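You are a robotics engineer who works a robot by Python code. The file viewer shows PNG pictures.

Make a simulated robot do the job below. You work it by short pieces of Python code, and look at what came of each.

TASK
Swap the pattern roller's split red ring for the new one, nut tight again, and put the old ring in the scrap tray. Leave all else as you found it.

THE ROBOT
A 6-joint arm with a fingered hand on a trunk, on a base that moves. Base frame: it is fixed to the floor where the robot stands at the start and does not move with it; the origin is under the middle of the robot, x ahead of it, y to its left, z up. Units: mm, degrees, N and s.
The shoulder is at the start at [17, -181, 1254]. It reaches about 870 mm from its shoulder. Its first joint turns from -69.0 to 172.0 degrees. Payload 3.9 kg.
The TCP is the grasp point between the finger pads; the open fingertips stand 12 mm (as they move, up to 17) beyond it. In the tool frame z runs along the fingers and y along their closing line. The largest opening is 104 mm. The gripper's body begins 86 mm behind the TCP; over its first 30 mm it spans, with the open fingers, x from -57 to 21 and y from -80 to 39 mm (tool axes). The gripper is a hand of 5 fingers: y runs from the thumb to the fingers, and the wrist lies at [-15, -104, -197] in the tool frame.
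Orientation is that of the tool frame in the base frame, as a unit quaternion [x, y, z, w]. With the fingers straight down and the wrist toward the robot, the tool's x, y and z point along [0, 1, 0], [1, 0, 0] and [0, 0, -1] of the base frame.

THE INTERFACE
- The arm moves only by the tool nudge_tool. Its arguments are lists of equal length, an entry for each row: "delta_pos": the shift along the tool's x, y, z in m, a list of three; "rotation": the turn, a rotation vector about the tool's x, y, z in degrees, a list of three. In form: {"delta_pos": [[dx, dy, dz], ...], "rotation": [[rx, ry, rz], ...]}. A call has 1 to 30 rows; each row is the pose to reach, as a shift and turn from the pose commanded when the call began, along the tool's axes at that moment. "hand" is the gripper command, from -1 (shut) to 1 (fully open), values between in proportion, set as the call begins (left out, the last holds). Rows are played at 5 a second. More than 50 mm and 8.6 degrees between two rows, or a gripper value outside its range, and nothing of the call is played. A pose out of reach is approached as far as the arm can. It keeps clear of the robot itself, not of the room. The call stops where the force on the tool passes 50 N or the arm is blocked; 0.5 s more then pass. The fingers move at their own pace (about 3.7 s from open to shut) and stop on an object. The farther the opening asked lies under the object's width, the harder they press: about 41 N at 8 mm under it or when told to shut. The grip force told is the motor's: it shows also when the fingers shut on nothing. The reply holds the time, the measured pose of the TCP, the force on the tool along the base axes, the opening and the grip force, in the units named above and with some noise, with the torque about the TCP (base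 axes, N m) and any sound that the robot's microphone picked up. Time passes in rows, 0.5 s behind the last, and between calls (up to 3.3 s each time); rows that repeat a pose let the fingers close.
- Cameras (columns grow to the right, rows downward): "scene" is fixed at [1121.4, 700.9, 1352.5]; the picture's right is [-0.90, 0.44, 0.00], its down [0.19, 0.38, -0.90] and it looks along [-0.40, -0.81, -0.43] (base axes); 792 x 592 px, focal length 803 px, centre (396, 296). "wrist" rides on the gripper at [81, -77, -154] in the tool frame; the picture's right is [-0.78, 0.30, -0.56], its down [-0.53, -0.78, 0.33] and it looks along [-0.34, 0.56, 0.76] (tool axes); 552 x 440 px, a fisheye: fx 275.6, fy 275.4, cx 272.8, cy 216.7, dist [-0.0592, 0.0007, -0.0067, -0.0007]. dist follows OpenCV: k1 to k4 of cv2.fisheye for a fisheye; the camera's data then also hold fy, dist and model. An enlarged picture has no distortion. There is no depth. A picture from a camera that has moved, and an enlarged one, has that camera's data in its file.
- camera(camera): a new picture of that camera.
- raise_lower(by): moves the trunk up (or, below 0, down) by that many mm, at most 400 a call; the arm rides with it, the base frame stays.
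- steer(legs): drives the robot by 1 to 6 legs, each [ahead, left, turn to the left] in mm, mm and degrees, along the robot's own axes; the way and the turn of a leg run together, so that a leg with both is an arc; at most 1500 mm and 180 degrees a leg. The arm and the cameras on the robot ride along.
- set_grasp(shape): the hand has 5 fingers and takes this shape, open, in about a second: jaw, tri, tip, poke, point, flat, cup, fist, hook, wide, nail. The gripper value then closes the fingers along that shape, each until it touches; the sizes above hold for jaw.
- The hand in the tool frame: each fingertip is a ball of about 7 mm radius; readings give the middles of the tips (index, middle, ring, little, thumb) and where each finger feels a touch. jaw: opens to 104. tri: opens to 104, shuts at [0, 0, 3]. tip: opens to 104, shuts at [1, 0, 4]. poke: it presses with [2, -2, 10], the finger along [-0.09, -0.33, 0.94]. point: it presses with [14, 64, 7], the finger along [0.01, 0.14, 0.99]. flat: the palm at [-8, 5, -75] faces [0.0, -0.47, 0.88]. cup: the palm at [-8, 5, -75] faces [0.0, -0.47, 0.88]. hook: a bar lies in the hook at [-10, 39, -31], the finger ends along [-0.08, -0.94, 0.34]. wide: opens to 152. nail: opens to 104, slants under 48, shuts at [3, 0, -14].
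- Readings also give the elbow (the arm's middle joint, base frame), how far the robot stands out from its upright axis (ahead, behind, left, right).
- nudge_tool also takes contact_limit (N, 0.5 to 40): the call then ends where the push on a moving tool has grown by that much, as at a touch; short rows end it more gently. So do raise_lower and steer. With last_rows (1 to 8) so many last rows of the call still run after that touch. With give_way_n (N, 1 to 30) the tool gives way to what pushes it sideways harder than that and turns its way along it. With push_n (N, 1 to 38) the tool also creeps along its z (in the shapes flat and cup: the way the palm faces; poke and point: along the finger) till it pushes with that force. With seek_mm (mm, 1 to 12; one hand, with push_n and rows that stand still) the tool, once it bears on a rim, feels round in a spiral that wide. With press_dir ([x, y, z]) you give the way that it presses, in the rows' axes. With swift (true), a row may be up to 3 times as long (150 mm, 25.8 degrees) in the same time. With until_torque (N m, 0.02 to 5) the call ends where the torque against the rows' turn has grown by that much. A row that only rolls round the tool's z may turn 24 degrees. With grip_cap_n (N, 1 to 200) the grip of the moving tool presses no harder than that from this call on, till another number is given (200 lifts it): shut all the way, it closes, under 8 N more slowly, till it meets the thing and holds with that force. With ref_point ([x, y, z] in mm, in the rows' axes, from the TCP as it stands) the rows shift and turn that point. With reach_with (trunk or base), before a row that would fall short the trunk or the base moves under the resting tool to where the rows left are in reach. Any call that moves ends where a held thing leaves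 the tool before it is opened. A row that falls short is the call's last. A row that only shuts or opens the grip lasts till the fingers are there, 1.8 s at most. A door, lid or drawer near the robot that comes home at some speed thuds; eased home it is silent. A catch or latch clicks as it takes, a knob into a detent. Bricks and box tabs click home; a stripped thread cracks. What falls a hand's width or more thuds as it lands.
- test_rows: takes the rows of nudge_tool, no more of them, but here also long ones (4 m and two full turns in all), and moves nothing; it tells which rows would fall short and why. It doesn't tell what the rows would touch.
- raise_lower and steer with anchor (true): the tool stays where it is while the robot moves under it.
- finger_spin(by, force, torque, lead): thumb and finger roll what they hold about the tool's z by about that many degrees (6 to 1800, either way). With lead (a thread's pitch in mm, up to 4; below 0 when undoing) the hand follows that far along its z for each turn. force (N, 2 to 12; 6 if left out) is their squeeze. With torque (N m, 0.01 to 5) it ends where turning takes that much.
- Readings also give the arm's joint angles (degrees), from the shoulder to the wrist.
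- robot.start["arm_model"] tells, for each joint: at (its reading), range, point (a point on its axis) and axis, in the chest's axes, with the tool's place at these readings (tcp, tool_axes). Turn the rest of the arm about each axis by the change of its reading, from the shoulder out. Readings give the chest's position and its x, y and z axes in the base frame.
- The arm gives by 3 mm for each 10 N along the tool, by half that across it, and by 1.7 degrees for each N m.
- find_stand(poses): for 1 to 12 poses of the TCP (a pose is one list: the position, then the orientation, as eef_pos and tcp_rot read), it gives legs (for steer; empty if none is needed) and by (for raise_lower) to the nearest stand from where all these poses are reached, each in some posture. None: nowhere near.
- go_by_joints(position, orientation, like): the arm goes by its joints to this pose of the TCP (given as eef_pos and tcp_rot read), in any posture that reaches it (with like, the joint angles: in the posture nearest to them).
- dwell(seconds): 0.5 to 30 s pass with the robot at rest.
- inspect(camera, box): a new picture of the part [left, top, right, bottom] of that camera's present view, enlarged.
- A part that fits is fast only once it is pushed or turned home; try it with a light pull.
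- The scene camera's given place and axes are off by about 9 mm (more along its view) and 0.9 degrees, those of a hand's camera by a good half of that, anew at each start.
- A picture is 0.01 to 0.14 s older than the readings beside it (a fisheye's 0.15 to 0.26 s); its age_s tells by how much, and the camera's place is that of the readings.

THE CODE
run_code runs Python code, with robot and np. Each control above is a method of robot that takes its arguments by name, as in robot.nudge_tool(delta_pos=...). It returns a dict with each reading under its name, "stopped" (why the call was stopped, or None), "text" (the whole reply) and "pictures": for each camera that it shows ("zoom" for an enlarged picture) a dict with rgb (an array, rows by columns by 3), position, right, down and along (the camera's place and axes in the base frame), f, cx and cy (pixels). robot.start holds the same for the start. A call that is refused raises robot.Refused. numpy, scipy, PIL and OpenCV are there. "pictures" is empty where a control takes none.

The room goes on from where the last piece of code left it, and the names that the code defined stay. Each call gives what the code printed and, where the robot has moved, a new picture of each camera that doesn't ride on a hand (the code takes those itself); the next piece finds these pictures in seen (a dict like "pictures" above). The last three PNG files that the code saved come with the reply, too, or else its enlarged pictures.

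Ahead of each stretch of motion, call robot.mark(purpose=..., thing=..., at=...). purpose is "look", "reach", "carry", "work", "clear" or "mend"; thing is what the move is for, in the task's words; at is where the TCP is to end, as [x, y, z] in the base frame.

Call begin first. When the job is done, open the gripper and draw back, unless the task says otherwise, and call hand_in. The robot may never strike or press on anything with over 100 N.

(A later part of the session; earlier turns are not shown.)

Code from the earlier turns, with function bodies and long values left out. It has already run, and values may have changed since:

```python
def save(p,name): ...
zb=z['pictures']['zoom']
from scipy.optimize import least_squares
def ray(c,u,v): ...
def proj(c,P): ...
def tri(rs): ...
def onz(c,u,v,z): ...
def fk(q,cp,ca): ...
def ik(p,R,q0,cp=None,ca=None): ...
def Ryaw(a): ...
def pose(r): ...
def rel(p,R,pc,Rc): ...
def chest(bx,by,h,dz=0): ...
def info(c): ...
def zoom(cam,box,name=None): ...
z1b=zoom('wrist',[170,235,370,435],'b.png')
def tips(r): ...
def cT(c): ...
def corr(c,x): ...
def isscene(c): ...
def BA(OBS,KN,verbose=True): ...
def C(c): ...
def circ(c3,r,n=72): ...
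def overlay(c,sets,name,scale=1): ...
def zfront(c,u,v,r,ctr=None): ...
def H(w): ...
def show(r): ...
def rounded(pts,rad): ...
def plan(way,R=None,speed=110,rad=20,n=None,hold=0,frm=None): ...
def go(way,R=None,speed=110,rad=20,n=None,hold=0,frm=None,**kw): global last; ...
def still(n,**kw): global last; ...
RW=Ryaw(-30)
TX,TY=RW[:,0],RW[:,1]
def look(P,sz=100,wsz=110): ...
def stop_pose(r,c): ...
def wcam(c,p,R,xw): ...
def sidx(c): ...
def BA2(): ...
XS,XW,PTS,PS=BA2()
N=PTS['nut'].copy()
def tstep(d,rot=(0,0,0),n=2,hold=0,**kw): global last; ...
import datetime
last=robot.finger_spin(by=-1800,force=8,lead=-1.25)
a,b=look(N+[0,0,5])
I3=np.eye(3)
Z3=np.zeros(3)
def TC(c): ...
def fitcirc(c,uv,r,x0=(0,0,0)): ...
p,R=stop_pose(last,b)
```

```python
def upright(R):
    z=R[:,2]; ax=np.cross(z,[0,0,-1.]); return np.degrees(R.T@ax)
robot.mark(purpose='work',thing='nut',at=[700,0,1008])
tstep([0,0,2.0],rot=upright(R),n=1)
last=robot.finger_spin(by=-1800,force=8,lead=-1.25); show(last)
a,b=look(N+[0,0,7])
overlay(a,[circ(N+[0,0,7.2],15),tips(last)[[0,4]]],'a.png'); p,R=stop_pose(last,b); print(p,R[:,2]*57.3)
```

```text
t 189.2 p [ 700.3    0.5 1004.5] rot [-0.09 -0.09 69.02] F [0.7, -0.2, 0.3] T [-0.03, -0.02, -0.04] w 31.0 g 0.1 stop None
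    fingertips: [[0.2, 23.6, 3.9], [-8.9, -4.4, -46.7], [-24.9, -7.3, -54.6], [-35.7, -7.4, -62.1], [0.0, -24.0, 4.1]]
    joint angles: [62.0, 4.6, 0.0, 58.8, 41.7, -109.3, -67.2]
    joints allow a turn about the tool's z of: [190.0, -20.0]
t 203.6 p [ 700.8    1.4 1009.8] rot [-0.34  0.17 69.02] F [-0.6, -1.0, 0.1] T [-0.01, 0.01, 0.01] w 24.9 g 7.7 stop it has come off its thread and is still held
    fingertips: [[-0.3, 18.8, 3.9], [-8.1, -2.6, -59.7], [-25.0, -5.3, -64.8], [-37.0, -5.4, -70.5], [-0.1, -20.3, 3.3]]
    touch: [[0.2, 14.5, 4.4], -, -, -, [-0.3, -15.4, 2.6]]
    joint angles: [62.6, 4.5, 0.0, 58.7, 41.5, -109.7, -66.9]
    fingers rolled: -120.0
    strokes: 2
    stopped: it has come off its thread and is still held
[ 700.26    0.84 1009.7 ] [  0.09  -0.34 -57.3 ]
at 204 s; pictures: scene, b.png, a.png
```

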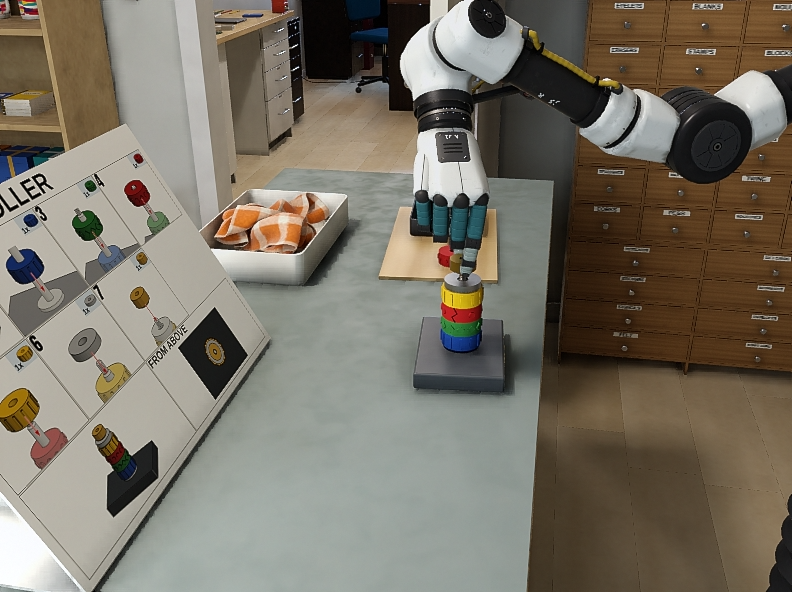

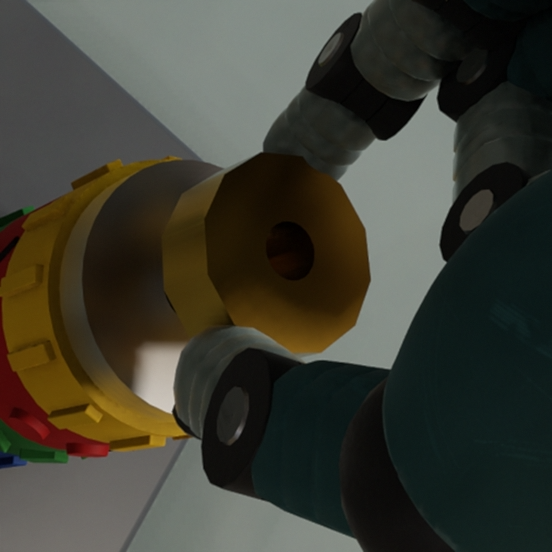

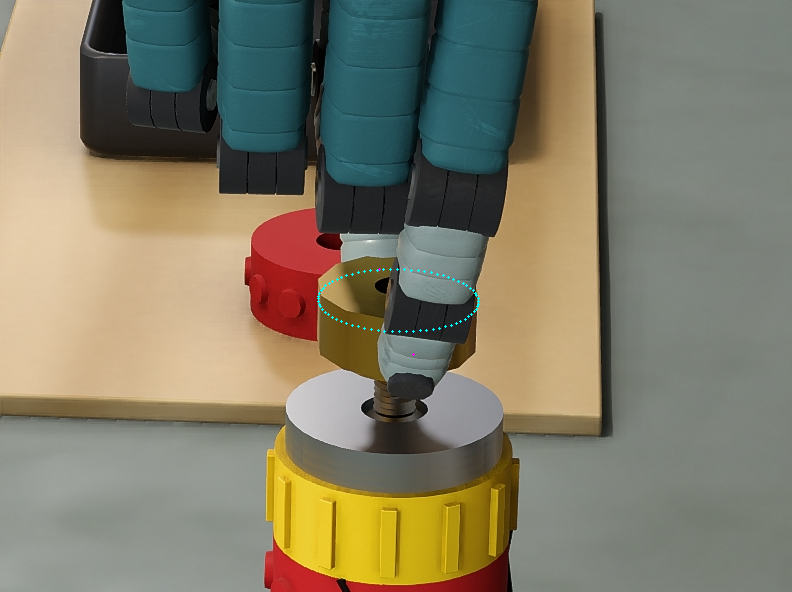

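```python
bnut0=b; print([onz(TC(b),290,251,zt) for zt in (-2,-1,0)])
UU=np.array([.8436,-.537,0]);VV=np.array([.537,.8436,0])
def uvz(u,v,z): return u*UU+v*VV+np.array([0,0,z])
PN=uvz(675,265,895); print(PN)
p,R=stop_pose(last,b)
D,A=plan([p+[0,0,28],[PN[0],PN[1],1025],PN+[0,0,7]],RW,n=22,rad=[14,70],frm=(p,R))
print(robot.test_rows(delta_pos=D,rotation=A)['text'])
robot.mark(purpose='carry',thing='nut',at=list(PN))
last=robot.nudge_tool(delta_pos=D,rotation=A); show(last)
a,b=look(PN+[0,0,7]); print(stop_pose(last,b)[0])
zsh=zoom('scene',[396,235,528,335],'c.png')
```

```text
[array([ 0.38, -0.18, -2.  ]), array([-0.17,  0.32, -1.  ]), array([-0.72,  0.82,  0.  ])]
[ 711.74 -138.92  895.  ]
every row is in reach
fingertips at the last pose, as now bent (base frame): [[728.0, -148.0, 899.0], [705.0, -144.0, 962.0], [695.0, -158.0, 968.0], [688.0, -168.0, 973.0], [694.0, -129.0, 900.0]]
t 208.4 p [ 712.5 -138.4  902.1] rot [ -0.16   0.16 -30.  ] F [0.5, -0.4, -0.8] T [0.01, 0.02, -0.01] w 29.2 g 40.7 stop None
    fingertips: [[-1.0, 27.6, 3.2], [-8.2, -2.6, -58.6], [-25.0, -5.3, -64.8], [-37.0, -5.4, -70.5], [-1.5, -10.3, -0.3]]
    touch: [[-1.2, 23.7, 2.4], -, -, -, [-1.4, -5.3, 1.2]]
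    joint angles: [43.9, 4.8, 0.0, 64.9, -6.4, -71.6, 15.9]
    joints allow a turn about the tool's z of: [60.0, -70.0]
[ 711.9  -138.54  902.2 ]
at 208 s; pictures: scene, a.png, b.png, c.png
```

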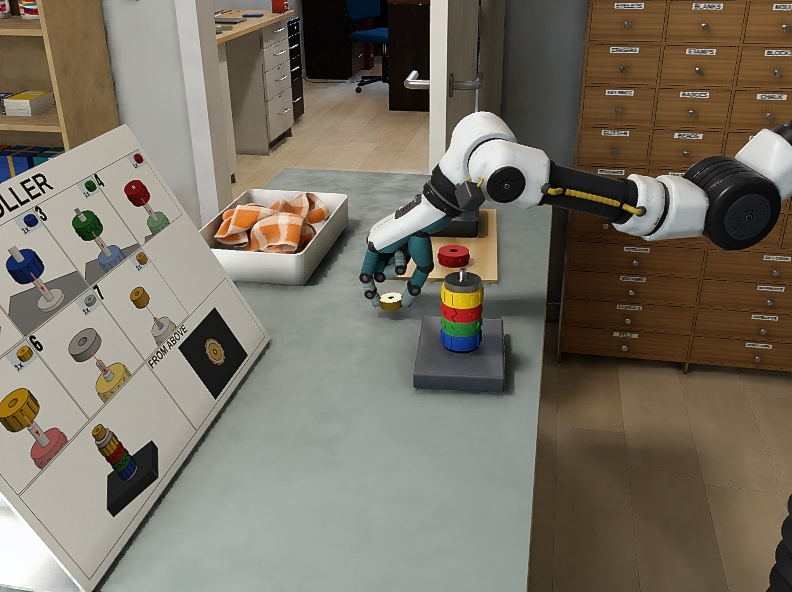

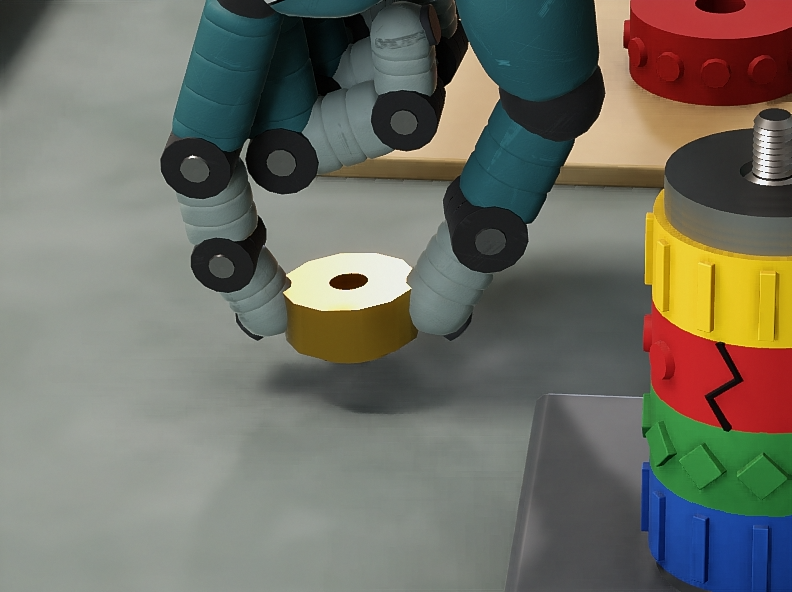

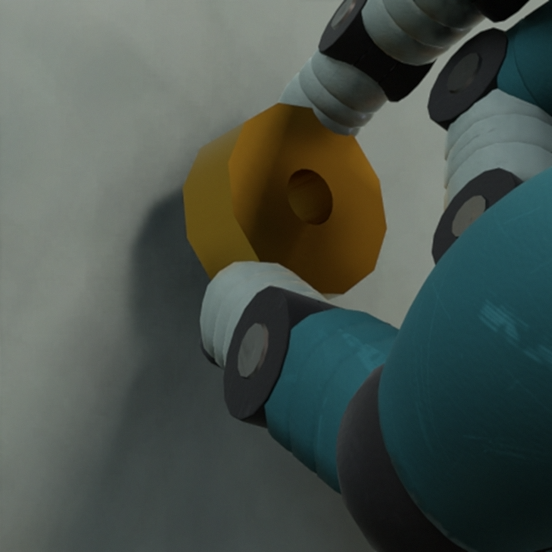

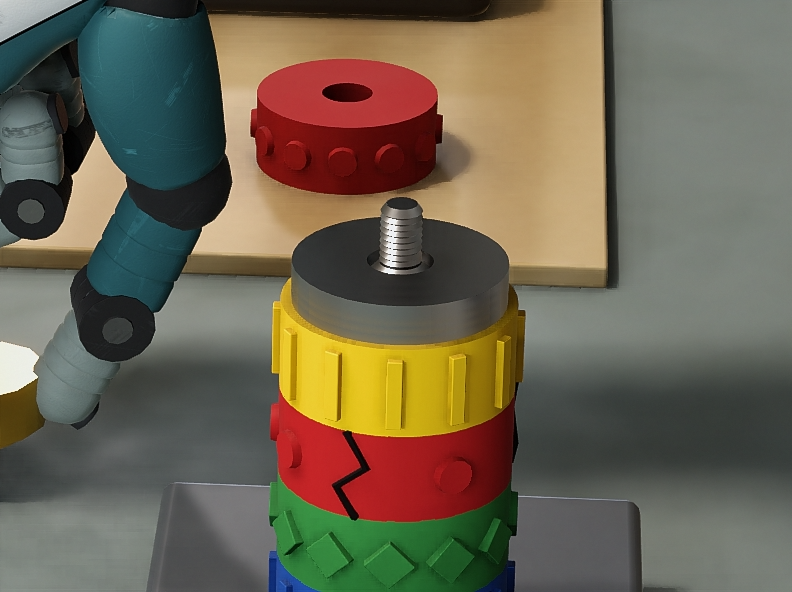

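```python
robot.mark(purpose='carry',thing='nut',at=[712,-139,893])
tstep([0,0,13],n=7,contact_limit=2,grip_cap_n=8)
a,b=look(PN); print(stop_pose(last,b)[0])
```

```text
t 210.3 p [ 710.6 -138.9  895. ] rot [ -0.16   0.16 -30.  ] F [-1.1, -0.8, 0.6] T [-0.04, 0.02, 0.0] w 21.9 g 8.3 stop stopped in row 7: the force on the tool changed by as much as was asked; the commanded pose now lies on the row's line, as far along as the tool got
    fingertips: [[-0.4, 16.4, 3.5], [-8.2, -2.6, -58.6], [-24.5, -4.0, -65.7], [-36.9, -4.7, -71.5], [-0.9, -21.1, 3.2]]
    touch: [[-0.1, 12.8, 3.7], -, -, -, [-1.2, -16.1, 3.1]]
    joint angles: [43.7, 4.8, 0.0, 63.6, -6.5, -70.1, 16.1]
    joints allow a turn about the tool's z of: [60.0, -60.0]
    stopped in row 7: the force on the tool changed by as much as was asked; the commanded pose now lies on the row's line, as far along as the tool got
[ 711.33 -139.04  894.56]
at 210 s; pictures: scene, a.png, b.png
```

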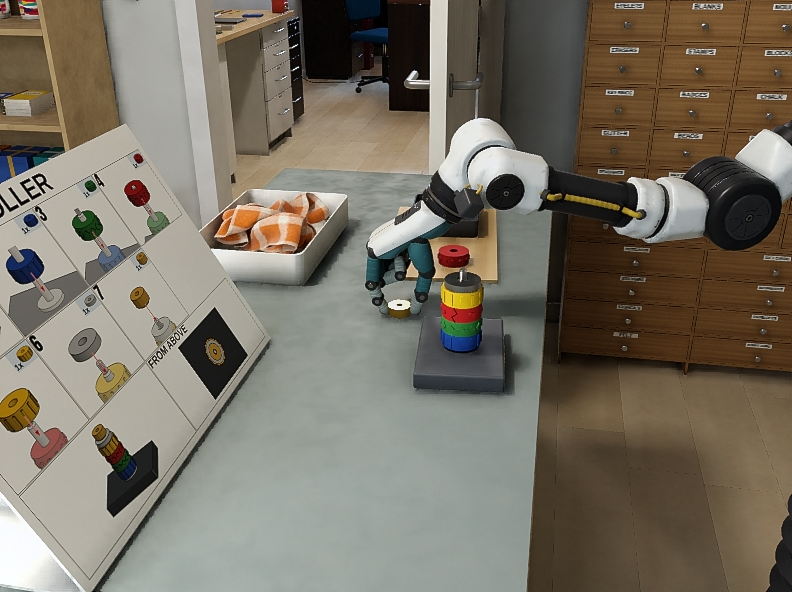

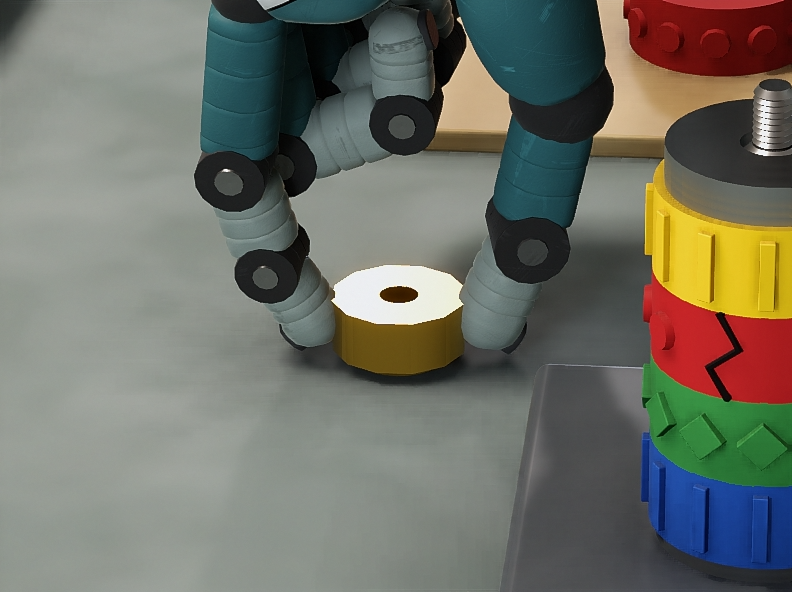

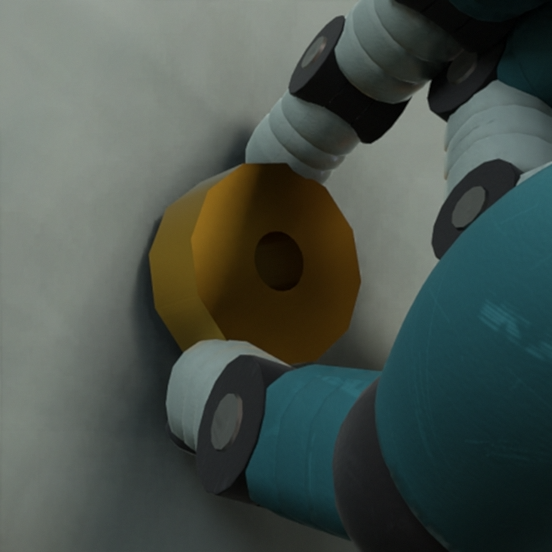

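```python
def cur():
    w=robot.camera(camera='wrist')['pictures']['wrist']; return stop_pose(last,w)
def release_and_go(way,R,w,wait=2,**kw):
    global last
    D,A=plan(way,R,frm=cur(),**kw)
    last=robot.nudge_tool(delta_pos=[[0,0,0]]*wait+D,rotation=[[0,0,0]]*wait+A,hand=H(w)); show(last)
p,R=cur(); PNd=p.copy()
robot.mark(purpose='clear',thing='nut',at=list(p+[0,0,30]))
release_and_go([p+[0,0,30]],RW,70,wait=3,n=3)
robot.mark(purpose='reach',thing='yellow ring',at=[700,0,1035])
p,R=cur()
go([[p[0],p[1],1035],[N[0],N[1],1035]],RW,n=12,rad=70,frm=(p,R),hand=1.0)
last=robot.set_grasp(shape='tri'); show(last)
a,b=look([N[0],N[1],1000],sz=130,wsz=200)
znut=zoom('scene',[335,260,467,360],'c.png')
```

```text
t 212.7 p [ 711.9 -138.5  925.3] rot [ -0.16   0.   -30.  ] F [-0.4, -0.1, 0.1] T [-0.01, 0.01, 0.02] w 74.8 g 0.1 stop None
    fingertips: [[0.2, 41.4, 4.4], [-8.9, -4.1, -46.7], [-24.4, -6.2, -55.3], [-35.3, -7.8, -61.4], [0.0, -43.2, 3.1]]
    joint angles: [45.0, 4.9, 0.0, 67.2, -6.2, -74.8, 15.4]
    joints allow a turn about the tool's z of: [70.0, -70.0]
t 215.4 p [ 698.3    0.5 1034.3] rot [  0.49  -0.16 -30.15] F [-0.5, 0.5, -0.1] T [-0.01, 0.03, 0.01] w 97.9 g 0.0 stop None
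    fingertips: [[-0.5, 58.0, 1.9], [-8.9, -4.1, -46.7], [-24.4, -6.2, -55.3], [-35.3, -7.8, -61.4], [0.3, -58.9, 2.2]]
    joint angles: [47.3, -13.3, 0.0, 84.5, -23.7, -94.6, 15.2]
    joints allow a turn about the tool's z of: [90.0, -120.0]
t 216.4 p [ 698.3    0.1 1034.2] rot [  0.41  -0.08 -30.15] F [0.8, 0.0, -0.4] T [-0.01, -0.02, 0.01] w 94.0 g 0.0 stop None
    fingertips: [[9.2, 58.9, 3.4], [-8.3, 54.2, 3.8], [-24.4, -6.2, -55.3], [-35.3, -7.8, -61.4], [0.3, -58.9, 2.2]]
    joint angles: [47.4, -13.3, 0.0, 84.4, -23.6, -94.7, 15.2]
at 217 s; pictures: scene, a.png, b.png, c.png
```

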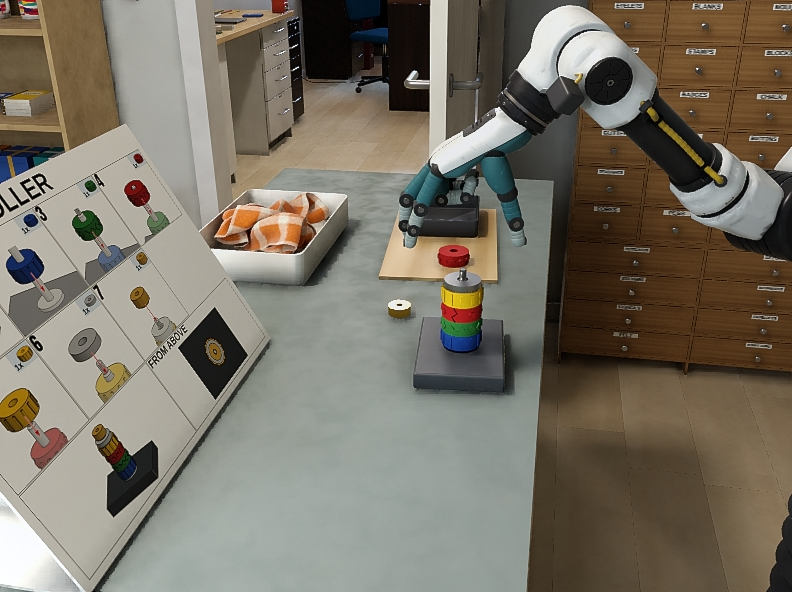

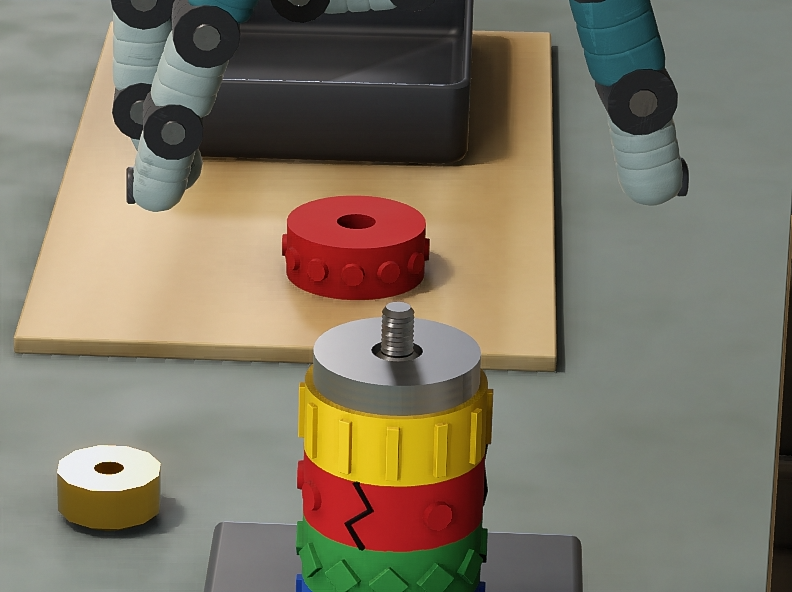

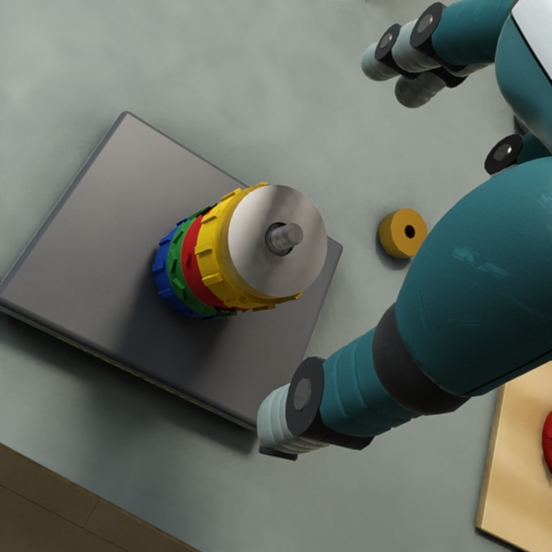

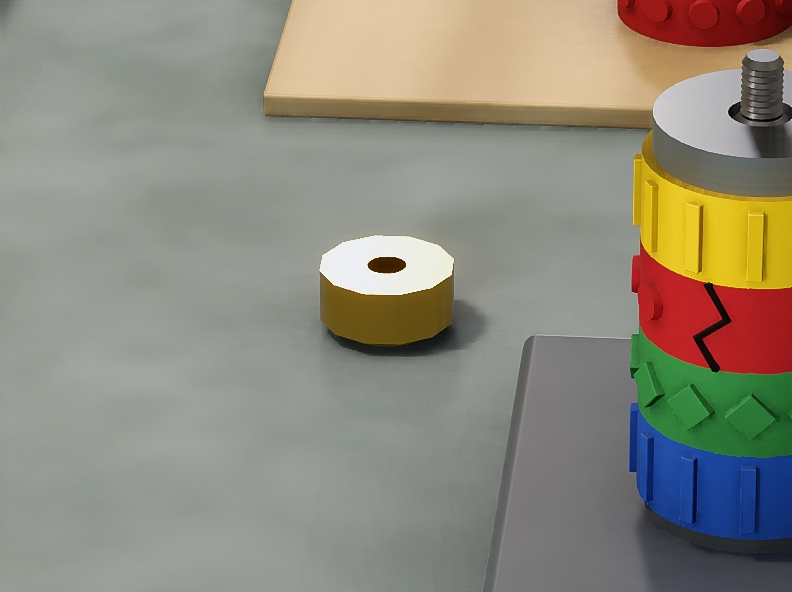

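```python
p,R=cur(); print(p)
print('shaft top',tri([ray(C(zsh),402,203),ray(wcam(b,p,R,XW),295,233.5)]))
print('nut',tri([ray(C(znut),387,265),ray(wcam(b,p,R,XW),409.5,231.5)]))
SH=np.array([700.0,0.1,0])
G=SH+[0,0,973.5]-0.5*TY
robot.mark(purpose='reach',thing='yellow ring',at=list(G))
go([G+[0,0,35],G],RW,n=7,hold=1,frm=(p,R),hand=H(60))
a,b=look(SH+[0,0,978],wsz=130); p,R=stop_pose(last,b); print(p,R.T@(SH+[0,0,969]-p))
```

```text
[ 698.46    0.03 1035.06]
shaft top (array([699.83,   0.27, 997.46]), [np.float64(0.3019176837682166), np.float64(0.30191768376834416)])
nut (array([ 710.18, -139.99,  894.43]), [np.float64(0.5910290934667288), np.float64(0.5910290934671331)])
t 221.2 p [700.   -0.9 971.5] rot [ -0.08   0.08 -30.16] F [0.8, 0.2, 0.0] T [0.0, 0.05, 0.04] w 59.7 g 0.0 stop None
    fingertips: [[8.1, 36.9, 4.4], [-8.9, 36.5, 4.0], [-24.4, -6.2, -55.3], [-35.3, -7.8, -61.4], [1.0, -37.9, 3.7]]
    joint angles: [41.5, -13.0, 0.0, 81.7, -23.8, -86.6, 17.0]
    joints allow a turn about the tool's z of: [90.0, -110.0]
[700.89  -0.27 971.98] [-0.12 -0.95  2.98]
at 221 s; pictures: scene, a.png, b.png
```

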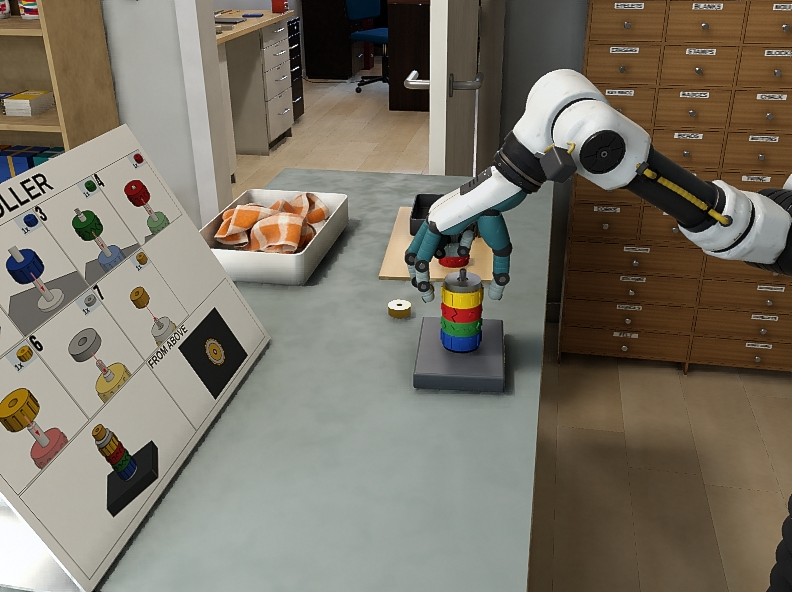

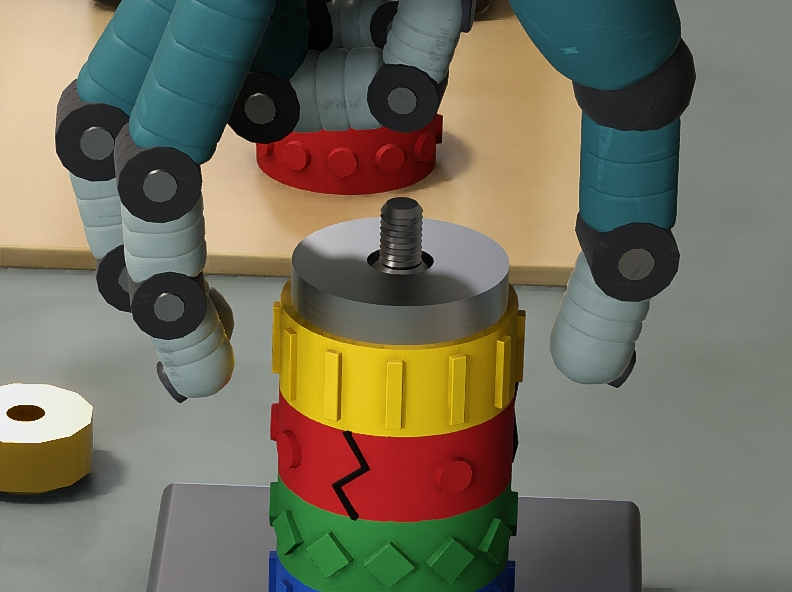

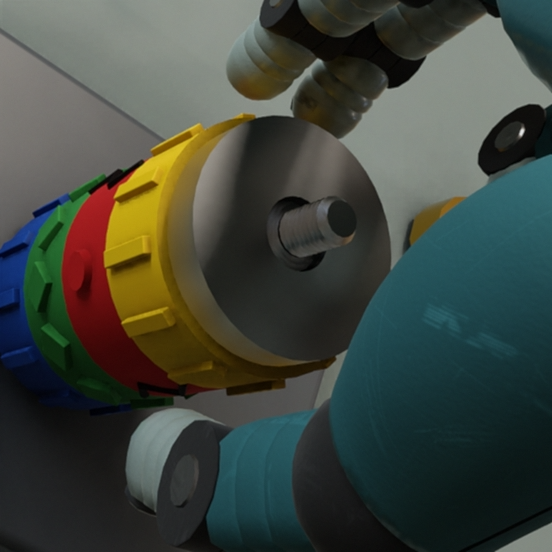

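```python
print([onz(TC(b),342,218,zt) for zt in (-26.5,-25.5,-24.5)])
robot.mark(purpose='reach',thing='yellow ring',at=[700,0,974])
tstep([0,-1,-2],n=1,hold=4,hand=-1.0,grip_cap_n=10)
a,b=look(SH+[0,0,978],wsz=130); p,R=stop_pose(last,b); print(p,R.T@(SH+[0,0,969]-p))
```

```text
[array([  0.86,  -0.42, -26.5 ]), array([  0.21,   0.18, -25.5 ]), array([ -0.45,   0.77, -24.5 ])]
t 222.7 p [700.   -0.5 974.1] rot [ -0.08   0.08 -30.  ] F [0.5, -0.1, -0.3] T [0.01, 0.03, 0.01] w 40.2 g 9.8 stop None
    mean force: [0.22, 0.04, 0.17]
    fingertips: [[7.9, 25.6, 3.5], [-7.8, 26.1, 4.5], [-25.0, -7.0, -57.4], [-36.5, -7.8, -64.9], [-0.1, -30.0, 1.7]]
    touch: [[6.3, 21.5, 4.4], [-7.5, 20.8, 3.8], -, -, [1.0, -23.9, 3.0]]
    joint angles: [41.5, -13.1, 0.0, 82.0, -23.9, -86.9, 16.9]
    joints allow a turn about the tool's z of: [90.0, -110.0]
[700.26   0.18 974.46] [-0.19 -0.18  5.46]
at 223 s; pictures: scene, a.png, b.png
```

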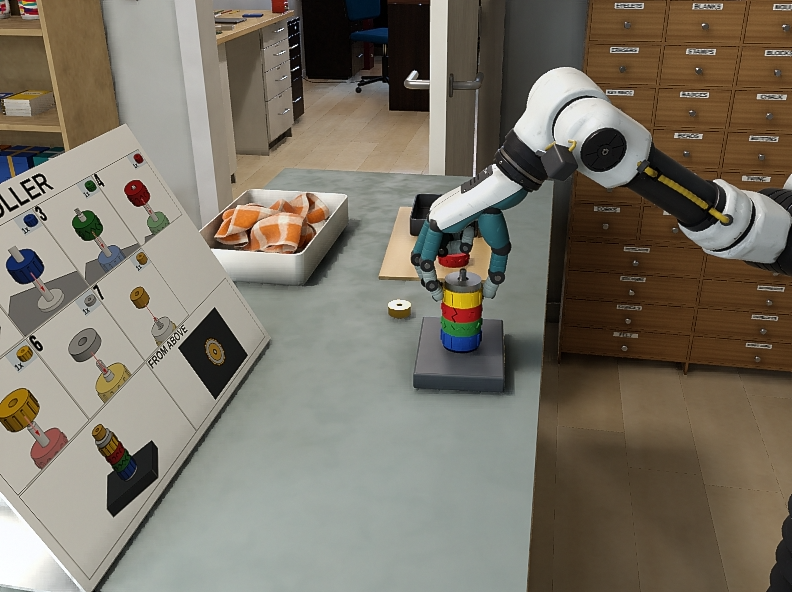

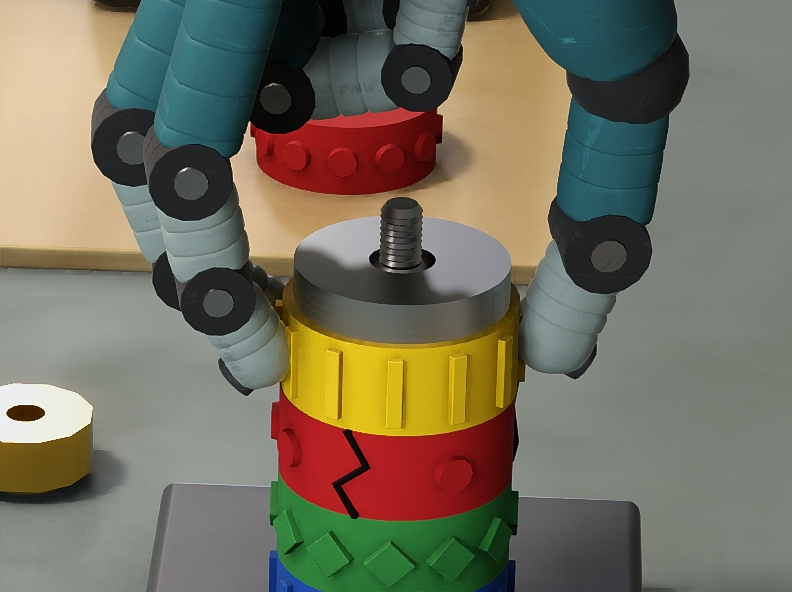

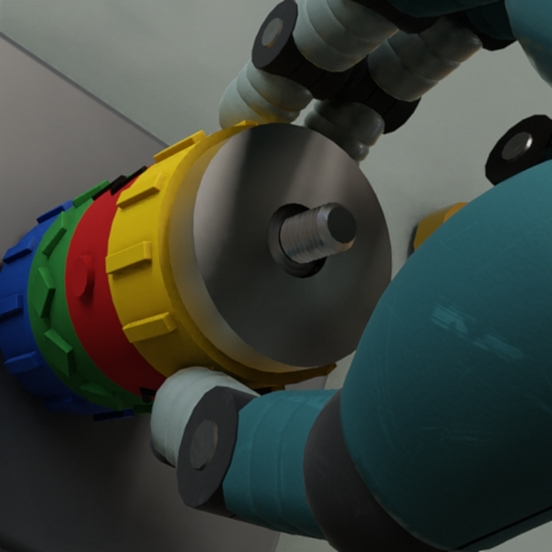

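```python
bY0=b; pY0=p.copy()
robot.mark(purpose='carry',thing='yellow ring and washer',at=[700,0,1023])
go([p+[0,0,48]],None,n=8,frm=(p,R),contact_limit=8)
a,b=look(SH+[0,0,1018],wsz=130); p,R=stop_pose(last,b); print(p)
```

```text
t 225.3 p [ 701.1    0.6 1022.2] rot [ -0.08   0.08 -30.  ] F [0.2, 0.6, -1.3] T [0.01, 0.01, 0.02] w 38.5 g 9.7 stop None
    fingertips: [[8.6, 26.5, 3.3], [-7.8, 25.2, 4.4], [-24.7, -3.8, -65.4], [-37.1, -5.1, -70.9], [-0.1, -30.0, 1.7]]
    touch: [[7.6, 20.8, 3.7], [-6.1, 21.5, 4.2], -, -, [1.5, -24.5, 2.1]]
    joint angles: [46.2, -13.5, 0.0, 83.8, -24.1, -93.2, 15.4]
    joints allow a turn about the tool's z of: [90.0, -120.0]
[ 699.95    0.37 1022.75]
at 225 s; pictures: scene, a.png, b.png
```

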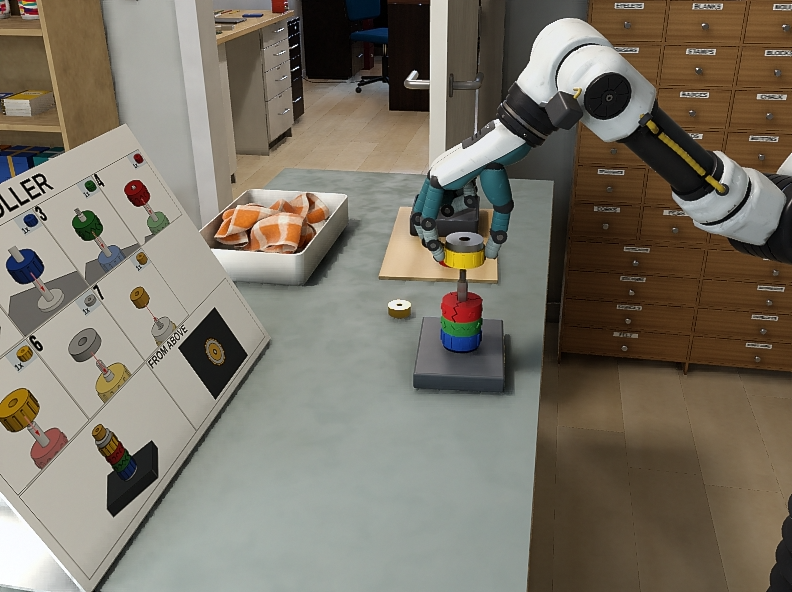

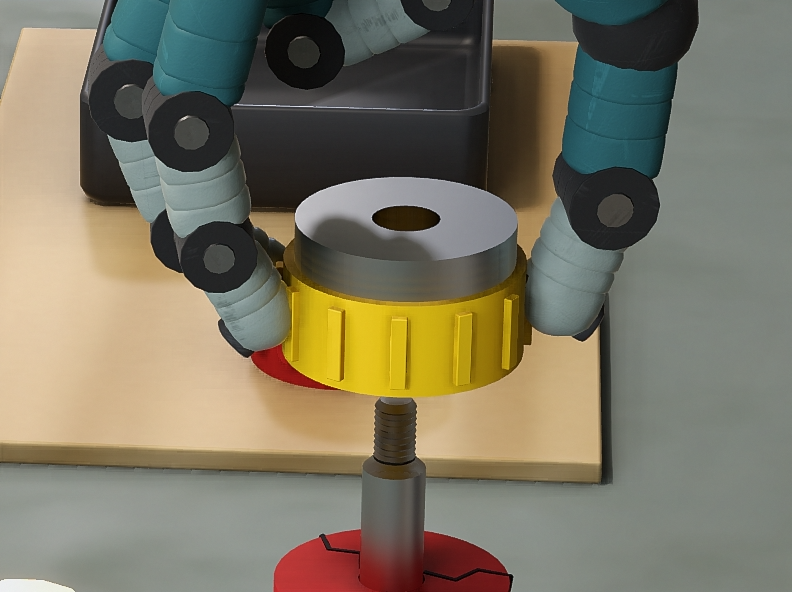

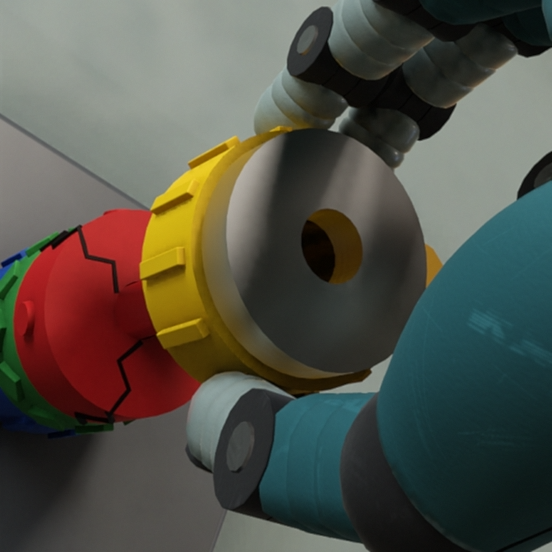

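```python
bY1=b; aY1=a
PY=uvz(672,200,894.5)
robot.mark(purpose='carry',thing='yellow ring and washer',at=list(PY))
go([[PY[0],PY[1],1023],PY+[0,0,6]],RW,n=17,rad=95,frm=(p,R))
tstep([0,0,10],n=5,contact_limit=2.5)
a,b=look(PY,wsz=130); p,R=stop_pose(last,b); print(p)
```

```text
t 229.1 p [ 676.  -194.1  901.2] rot [  0.     0.16 -30.16] F [0.5, -0.2, -0.7] T [0.0, 0.0, 0.01] w 39.0 g 10.2 stop None
    fingertips: [[8.6, 26.5, 3.3], [-7.8, 25.2, 4.4], [-24.7, -3.8, -65.4], [-37.1, -5.1, -70.9], [-1.6, -29.7, 3.3]]
    touch: [[7.4, 21.0, 4.4], [-7.2, 21.0, 4.3], -, -, [0.7, -24.3, 3.2]]
    joint angles: [40.5, 12.6, 0.0, 69.8, 1.8, -73.0, 13.2]
    joints allow a turn about the tool's z of: [70.0, -60.0]
t 230.9 p [ 674.7 -192.8  893.8] rot [ -0.08   0.08 -30.16] F [-1.0, -0.3, 1.0] T [0.03, 0.04, 0.01] w 39.0 g 9.8 stop stopped in row 5: the force on the tool changed by as much as was asked; the commanded pose now lies on the row's line, as far along as the tool got
    fingertips: [[8.7, 25.3, 4.2], [-9.3, 25.0, 4.6], [-24.7, -3.8, -65.4], [-37.1, -5.1, -70.9], [-0.4, -30.0, 3.6]]
    touch: [[8.1, 21.6, 3.7], [-7.9, 20.3, 3.6], -, -, [0.7, -25.0, 3.4]]
    joint angles: [40.2, 12.5, 0.0, 68.9, 1.7, -71.9, 13.3]
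    joints allow a turn about the tool's z of: [70.0, -60.0]
    stopped in row 5: the force on the tool changed by as much as was asked; the commanded pose now lies on the row's line, as far along as the tool got
[ 674.74 -192.93  893.69]
at 231 s; pictures: scene, a.png, b.png
```

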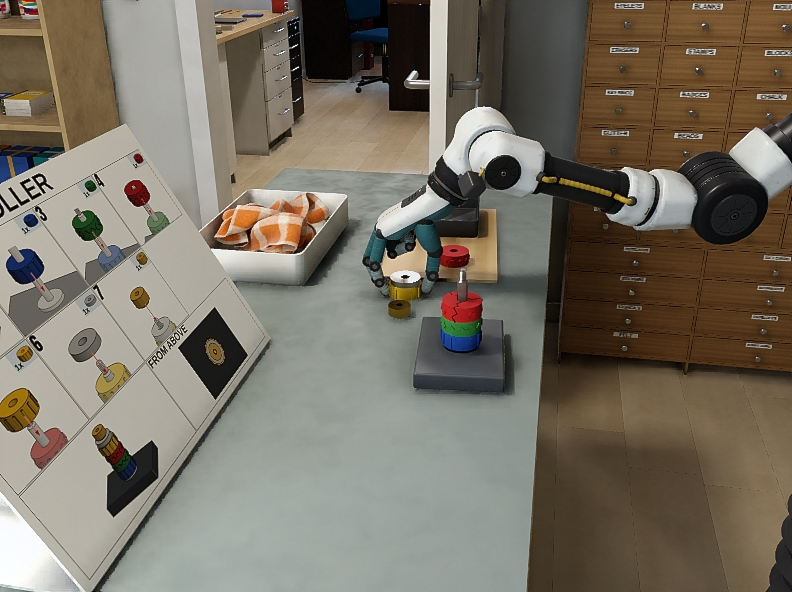

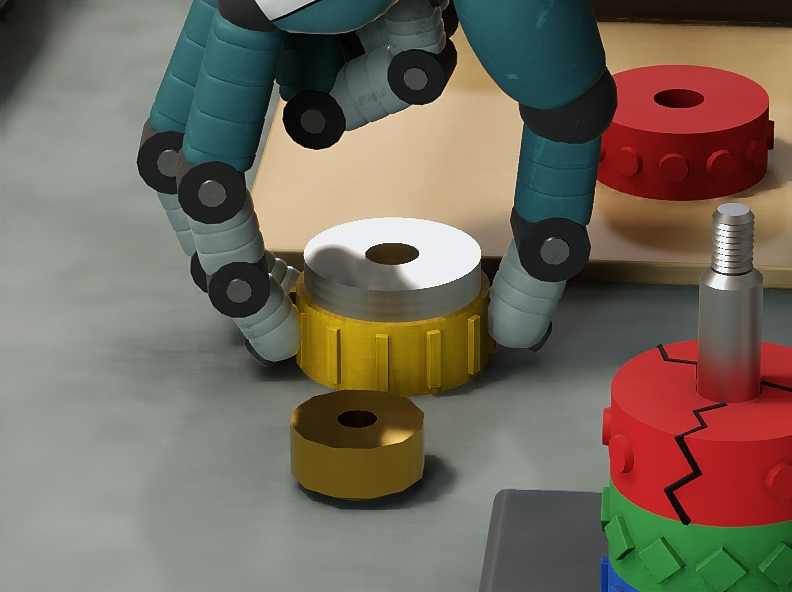

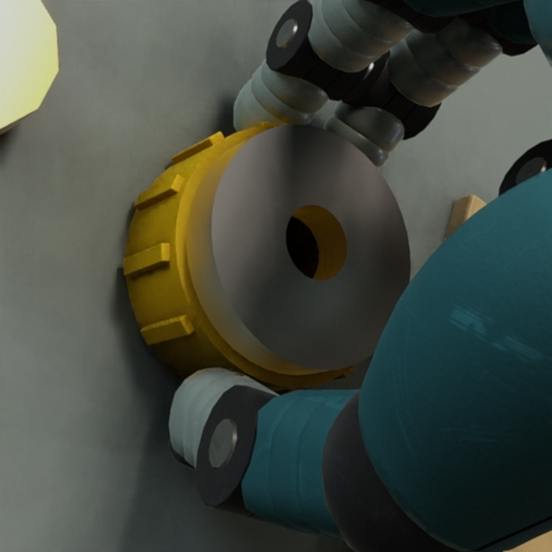

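```python
PYd=p.copy()
robot.mark(purpose='clear',thing='yellow ring and washer',at=list(p+[0,0,40]))
release_and_go([p+[0,0,40]],RW,62,wait=3,n=3)
G=SH+[0,0,956]
robot.mark(purpose='reach',thing='split red ring',at=list(G))
p,R=cur()
go([[p[0],p[1],1022],SH+[0,0,1022],G],RW,n=17,rad=[85,35],hold=1,frm=(p,R))
a,b=look(SH+[0,0,965],wsz=130); p,R=stop_pose(last,b); print(p,R.T@(SH+[0,0,951]-p))
zy=zoom('scene',[340,240,472,340],'c.png')
```

```text
t 233.4 p [ 674.8 -193.   935.1] rot [  0.    0.  -30.1] F [-0.1, 1.1, 0.1] T [-0.01, 0.02, -0.01] w 62.5 g 0.1 stop None
    fingertips: [[9.2, 38.2, 4.4], [-8.9, 38.3, 3.6], [-25.6, -7.1, -55.1], [-35.9, -9.0, -61.3], [0.2, -40.0, 2.6]]
    joint angles: [42.2, 13.1, 0.0, 73.2, 2.3, -78.1, 12.9]
    joints allow a turn about the tool's z of: [80.0, -70.0]
t 237.3 p [699.6  -0.5 955.1] rot [  0.16   0.16 -30.1 ] F [0.1, -0.1, -0.2] T [-0.03, 0.0, -0.03] w 62.5 g 0.1 stop None
    fingertips: [[9.2, 38.2, 4.4], [-8.9, 38.3, 3.6], [-25.6, -7.1, -55.1], [-35.9, -9.0, -61.3], [0.2, -40.0, 2.6]]
    joint angles: [39.8, -13.0, 0.0, 81.2, -23.9, -84.5, 17.6]
    joints allow a turn about the tool's z of: [90.0, -110.0]
[699.85   0.41 954.95] [-0.2   0.29  3.95]
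at 237 s; pictures: scene, a.png, b.png, c.png
```

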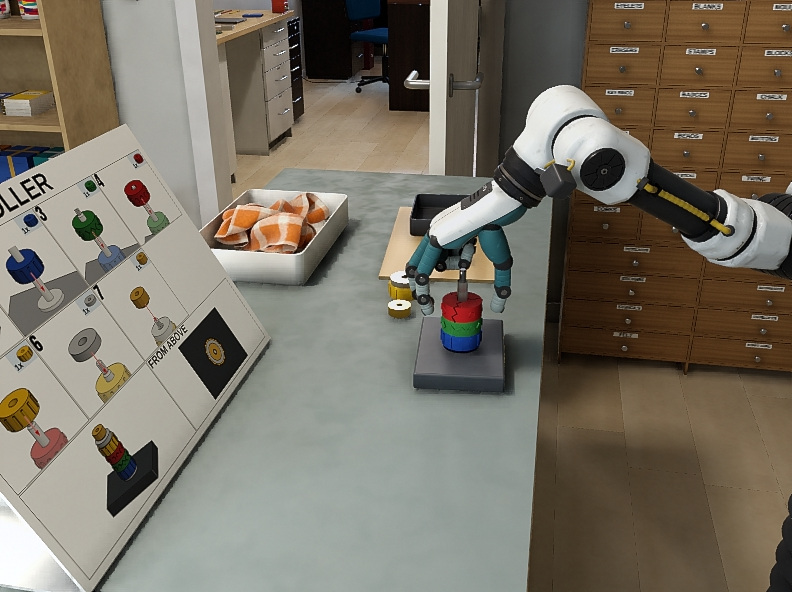

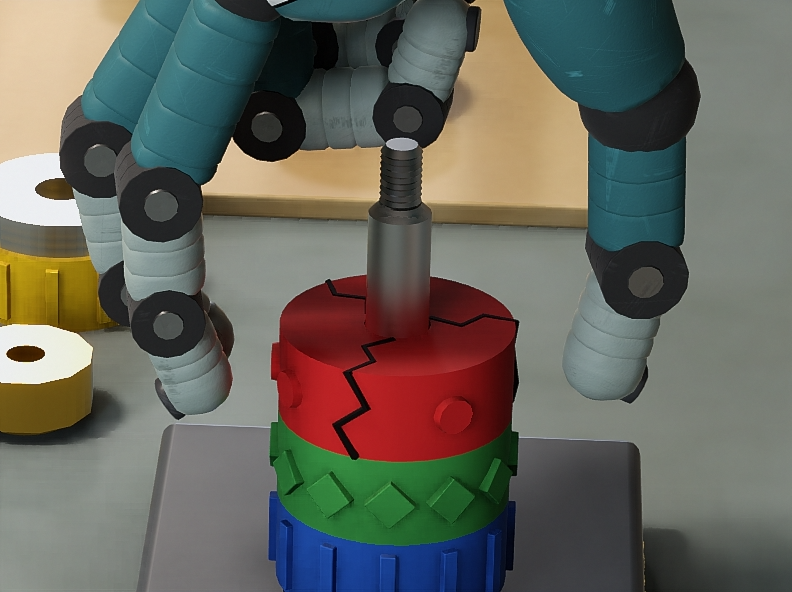

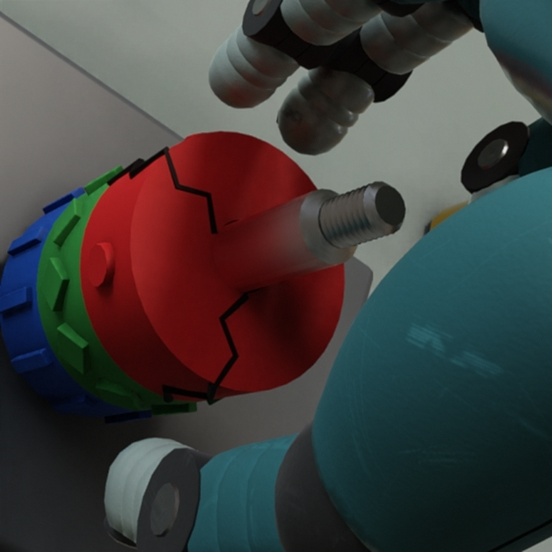

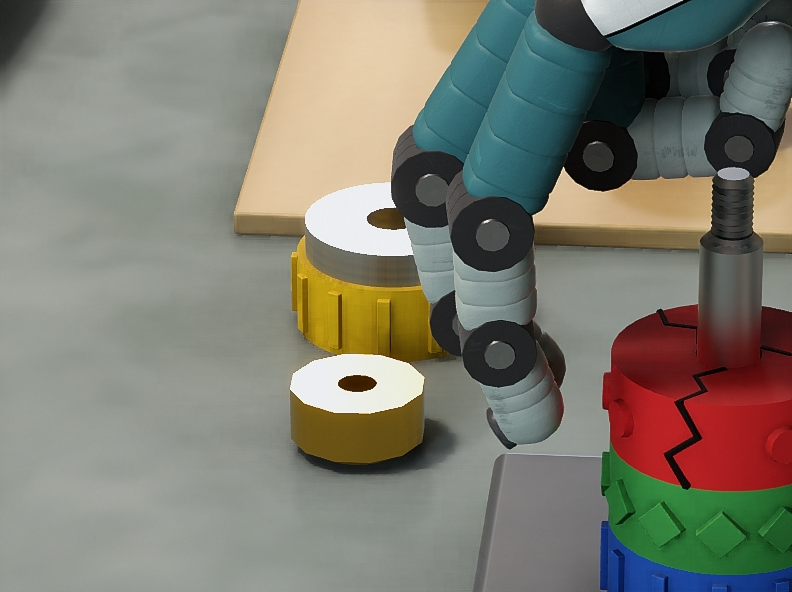

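```python
print([onz(TC(b),390.5,204,zt) for zt in (-43.5,-42.5,-41.5)])
tstep([0,0,-2],n=1,hold=4,hand=-1.0,grip_cap_n=10)
p,R=cur(); print(p); pR0=p.copy()
if last['grasp_force']>5:
    robot.mark(purpose='carry',thing='split red ring',at=[700,0,1022])
    go([p+[0,0,65]],None,n=10,frm=(p,R),contact_limit=8)
a,b=look(SH+[0,0,1000],wsz=130); p,R=stop_pose(last,b); print(p)
c1=wcam(z1b,*PS[1],XW)
print('tray',tri([ray(C(zb),595,219),ray(c1,320,315)]),tri([ray(C(zb),601,84),ray(c1,439,418)]),tri([ray(C(zb),264,75),ray(c1,473,268)]))
```

```text
[array([  2.49,  -0.22, -43.5 ]), array([  1.75,   0.47, -42.5 ]), array([  1.01,   1.15, -41.5 ])]
t 238.8 p [700.4  -0.2 957.1] rot [ -0.08   0.08 -30.  ] F [0.3, -0.5, 0.9] T [0.02, 0.0, 0.01] w 40.6 g 10.3 stop None
    mean force: [0.51, -0.44, 0.44]
    fingertips: [[8.7, 26.8, 3.4], [-9.2, 25.9, 4.4], [-25.0, -7.9, -58.4], [-35.8, -7.6, -63.5], [0.5, -28.7, 3.1]]
    touch: [[6.9, 22.0, 4.8], [-7.1, 21.2, 3.5], -, -, [1.5, -23.8, 3.2]]
    joint angles: [39.9, -13.0, 0.0, 81.4, -23.9, -84.7, 17.5]
    joints allow a turn about the tool's z of: [90.0, -110.0]
[699.71   0.41 956.36]
t 242.1 p [ 699.5   -0.1 1021.3] rot [ -0.08   0.08 -30.16] F [0.3, -0.6, -0.5] T [0.04, 0.0, 0.0] w 40.1 g 7.2 stop None
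    fingertips: [[8.5, 26.2, 3.6], [-9.2, 25.9, 4.4], [-25.4, -4.2, -64.9], [-36.8, -5.5, -71.1], [0.5, -30.2, 3.0]]
    touch: [[8.2, 21.1, 4.3], [-7.6, 21.0, 4.1], -, -, [0.6, -23.5, 2.3]]
    joint angles: [46.2, -13.5, 0.0, 83.8, -24.2, -93.1, 15.4]
    joints allow a turn about the tool's z of: [90.0, -120.0]
[ 699.93    0.14 1021.45]
tray (array([ 487.37, -311.11,  918.  ]), [np.float64(0.4731694136832436), np.float64(0.473169413683317)]) (array([ 421.2 , -415.99,  918.48]), [np.float64(0.7495492899860349), np.float64(0.7495492899857102)]) (array([ 510.34, -474.17,  917.36]), [np.float64(1.1396910944785656), np.float64(1.1396910944785974)])
at 242 s; pictures: scene, a.png, b.png
```

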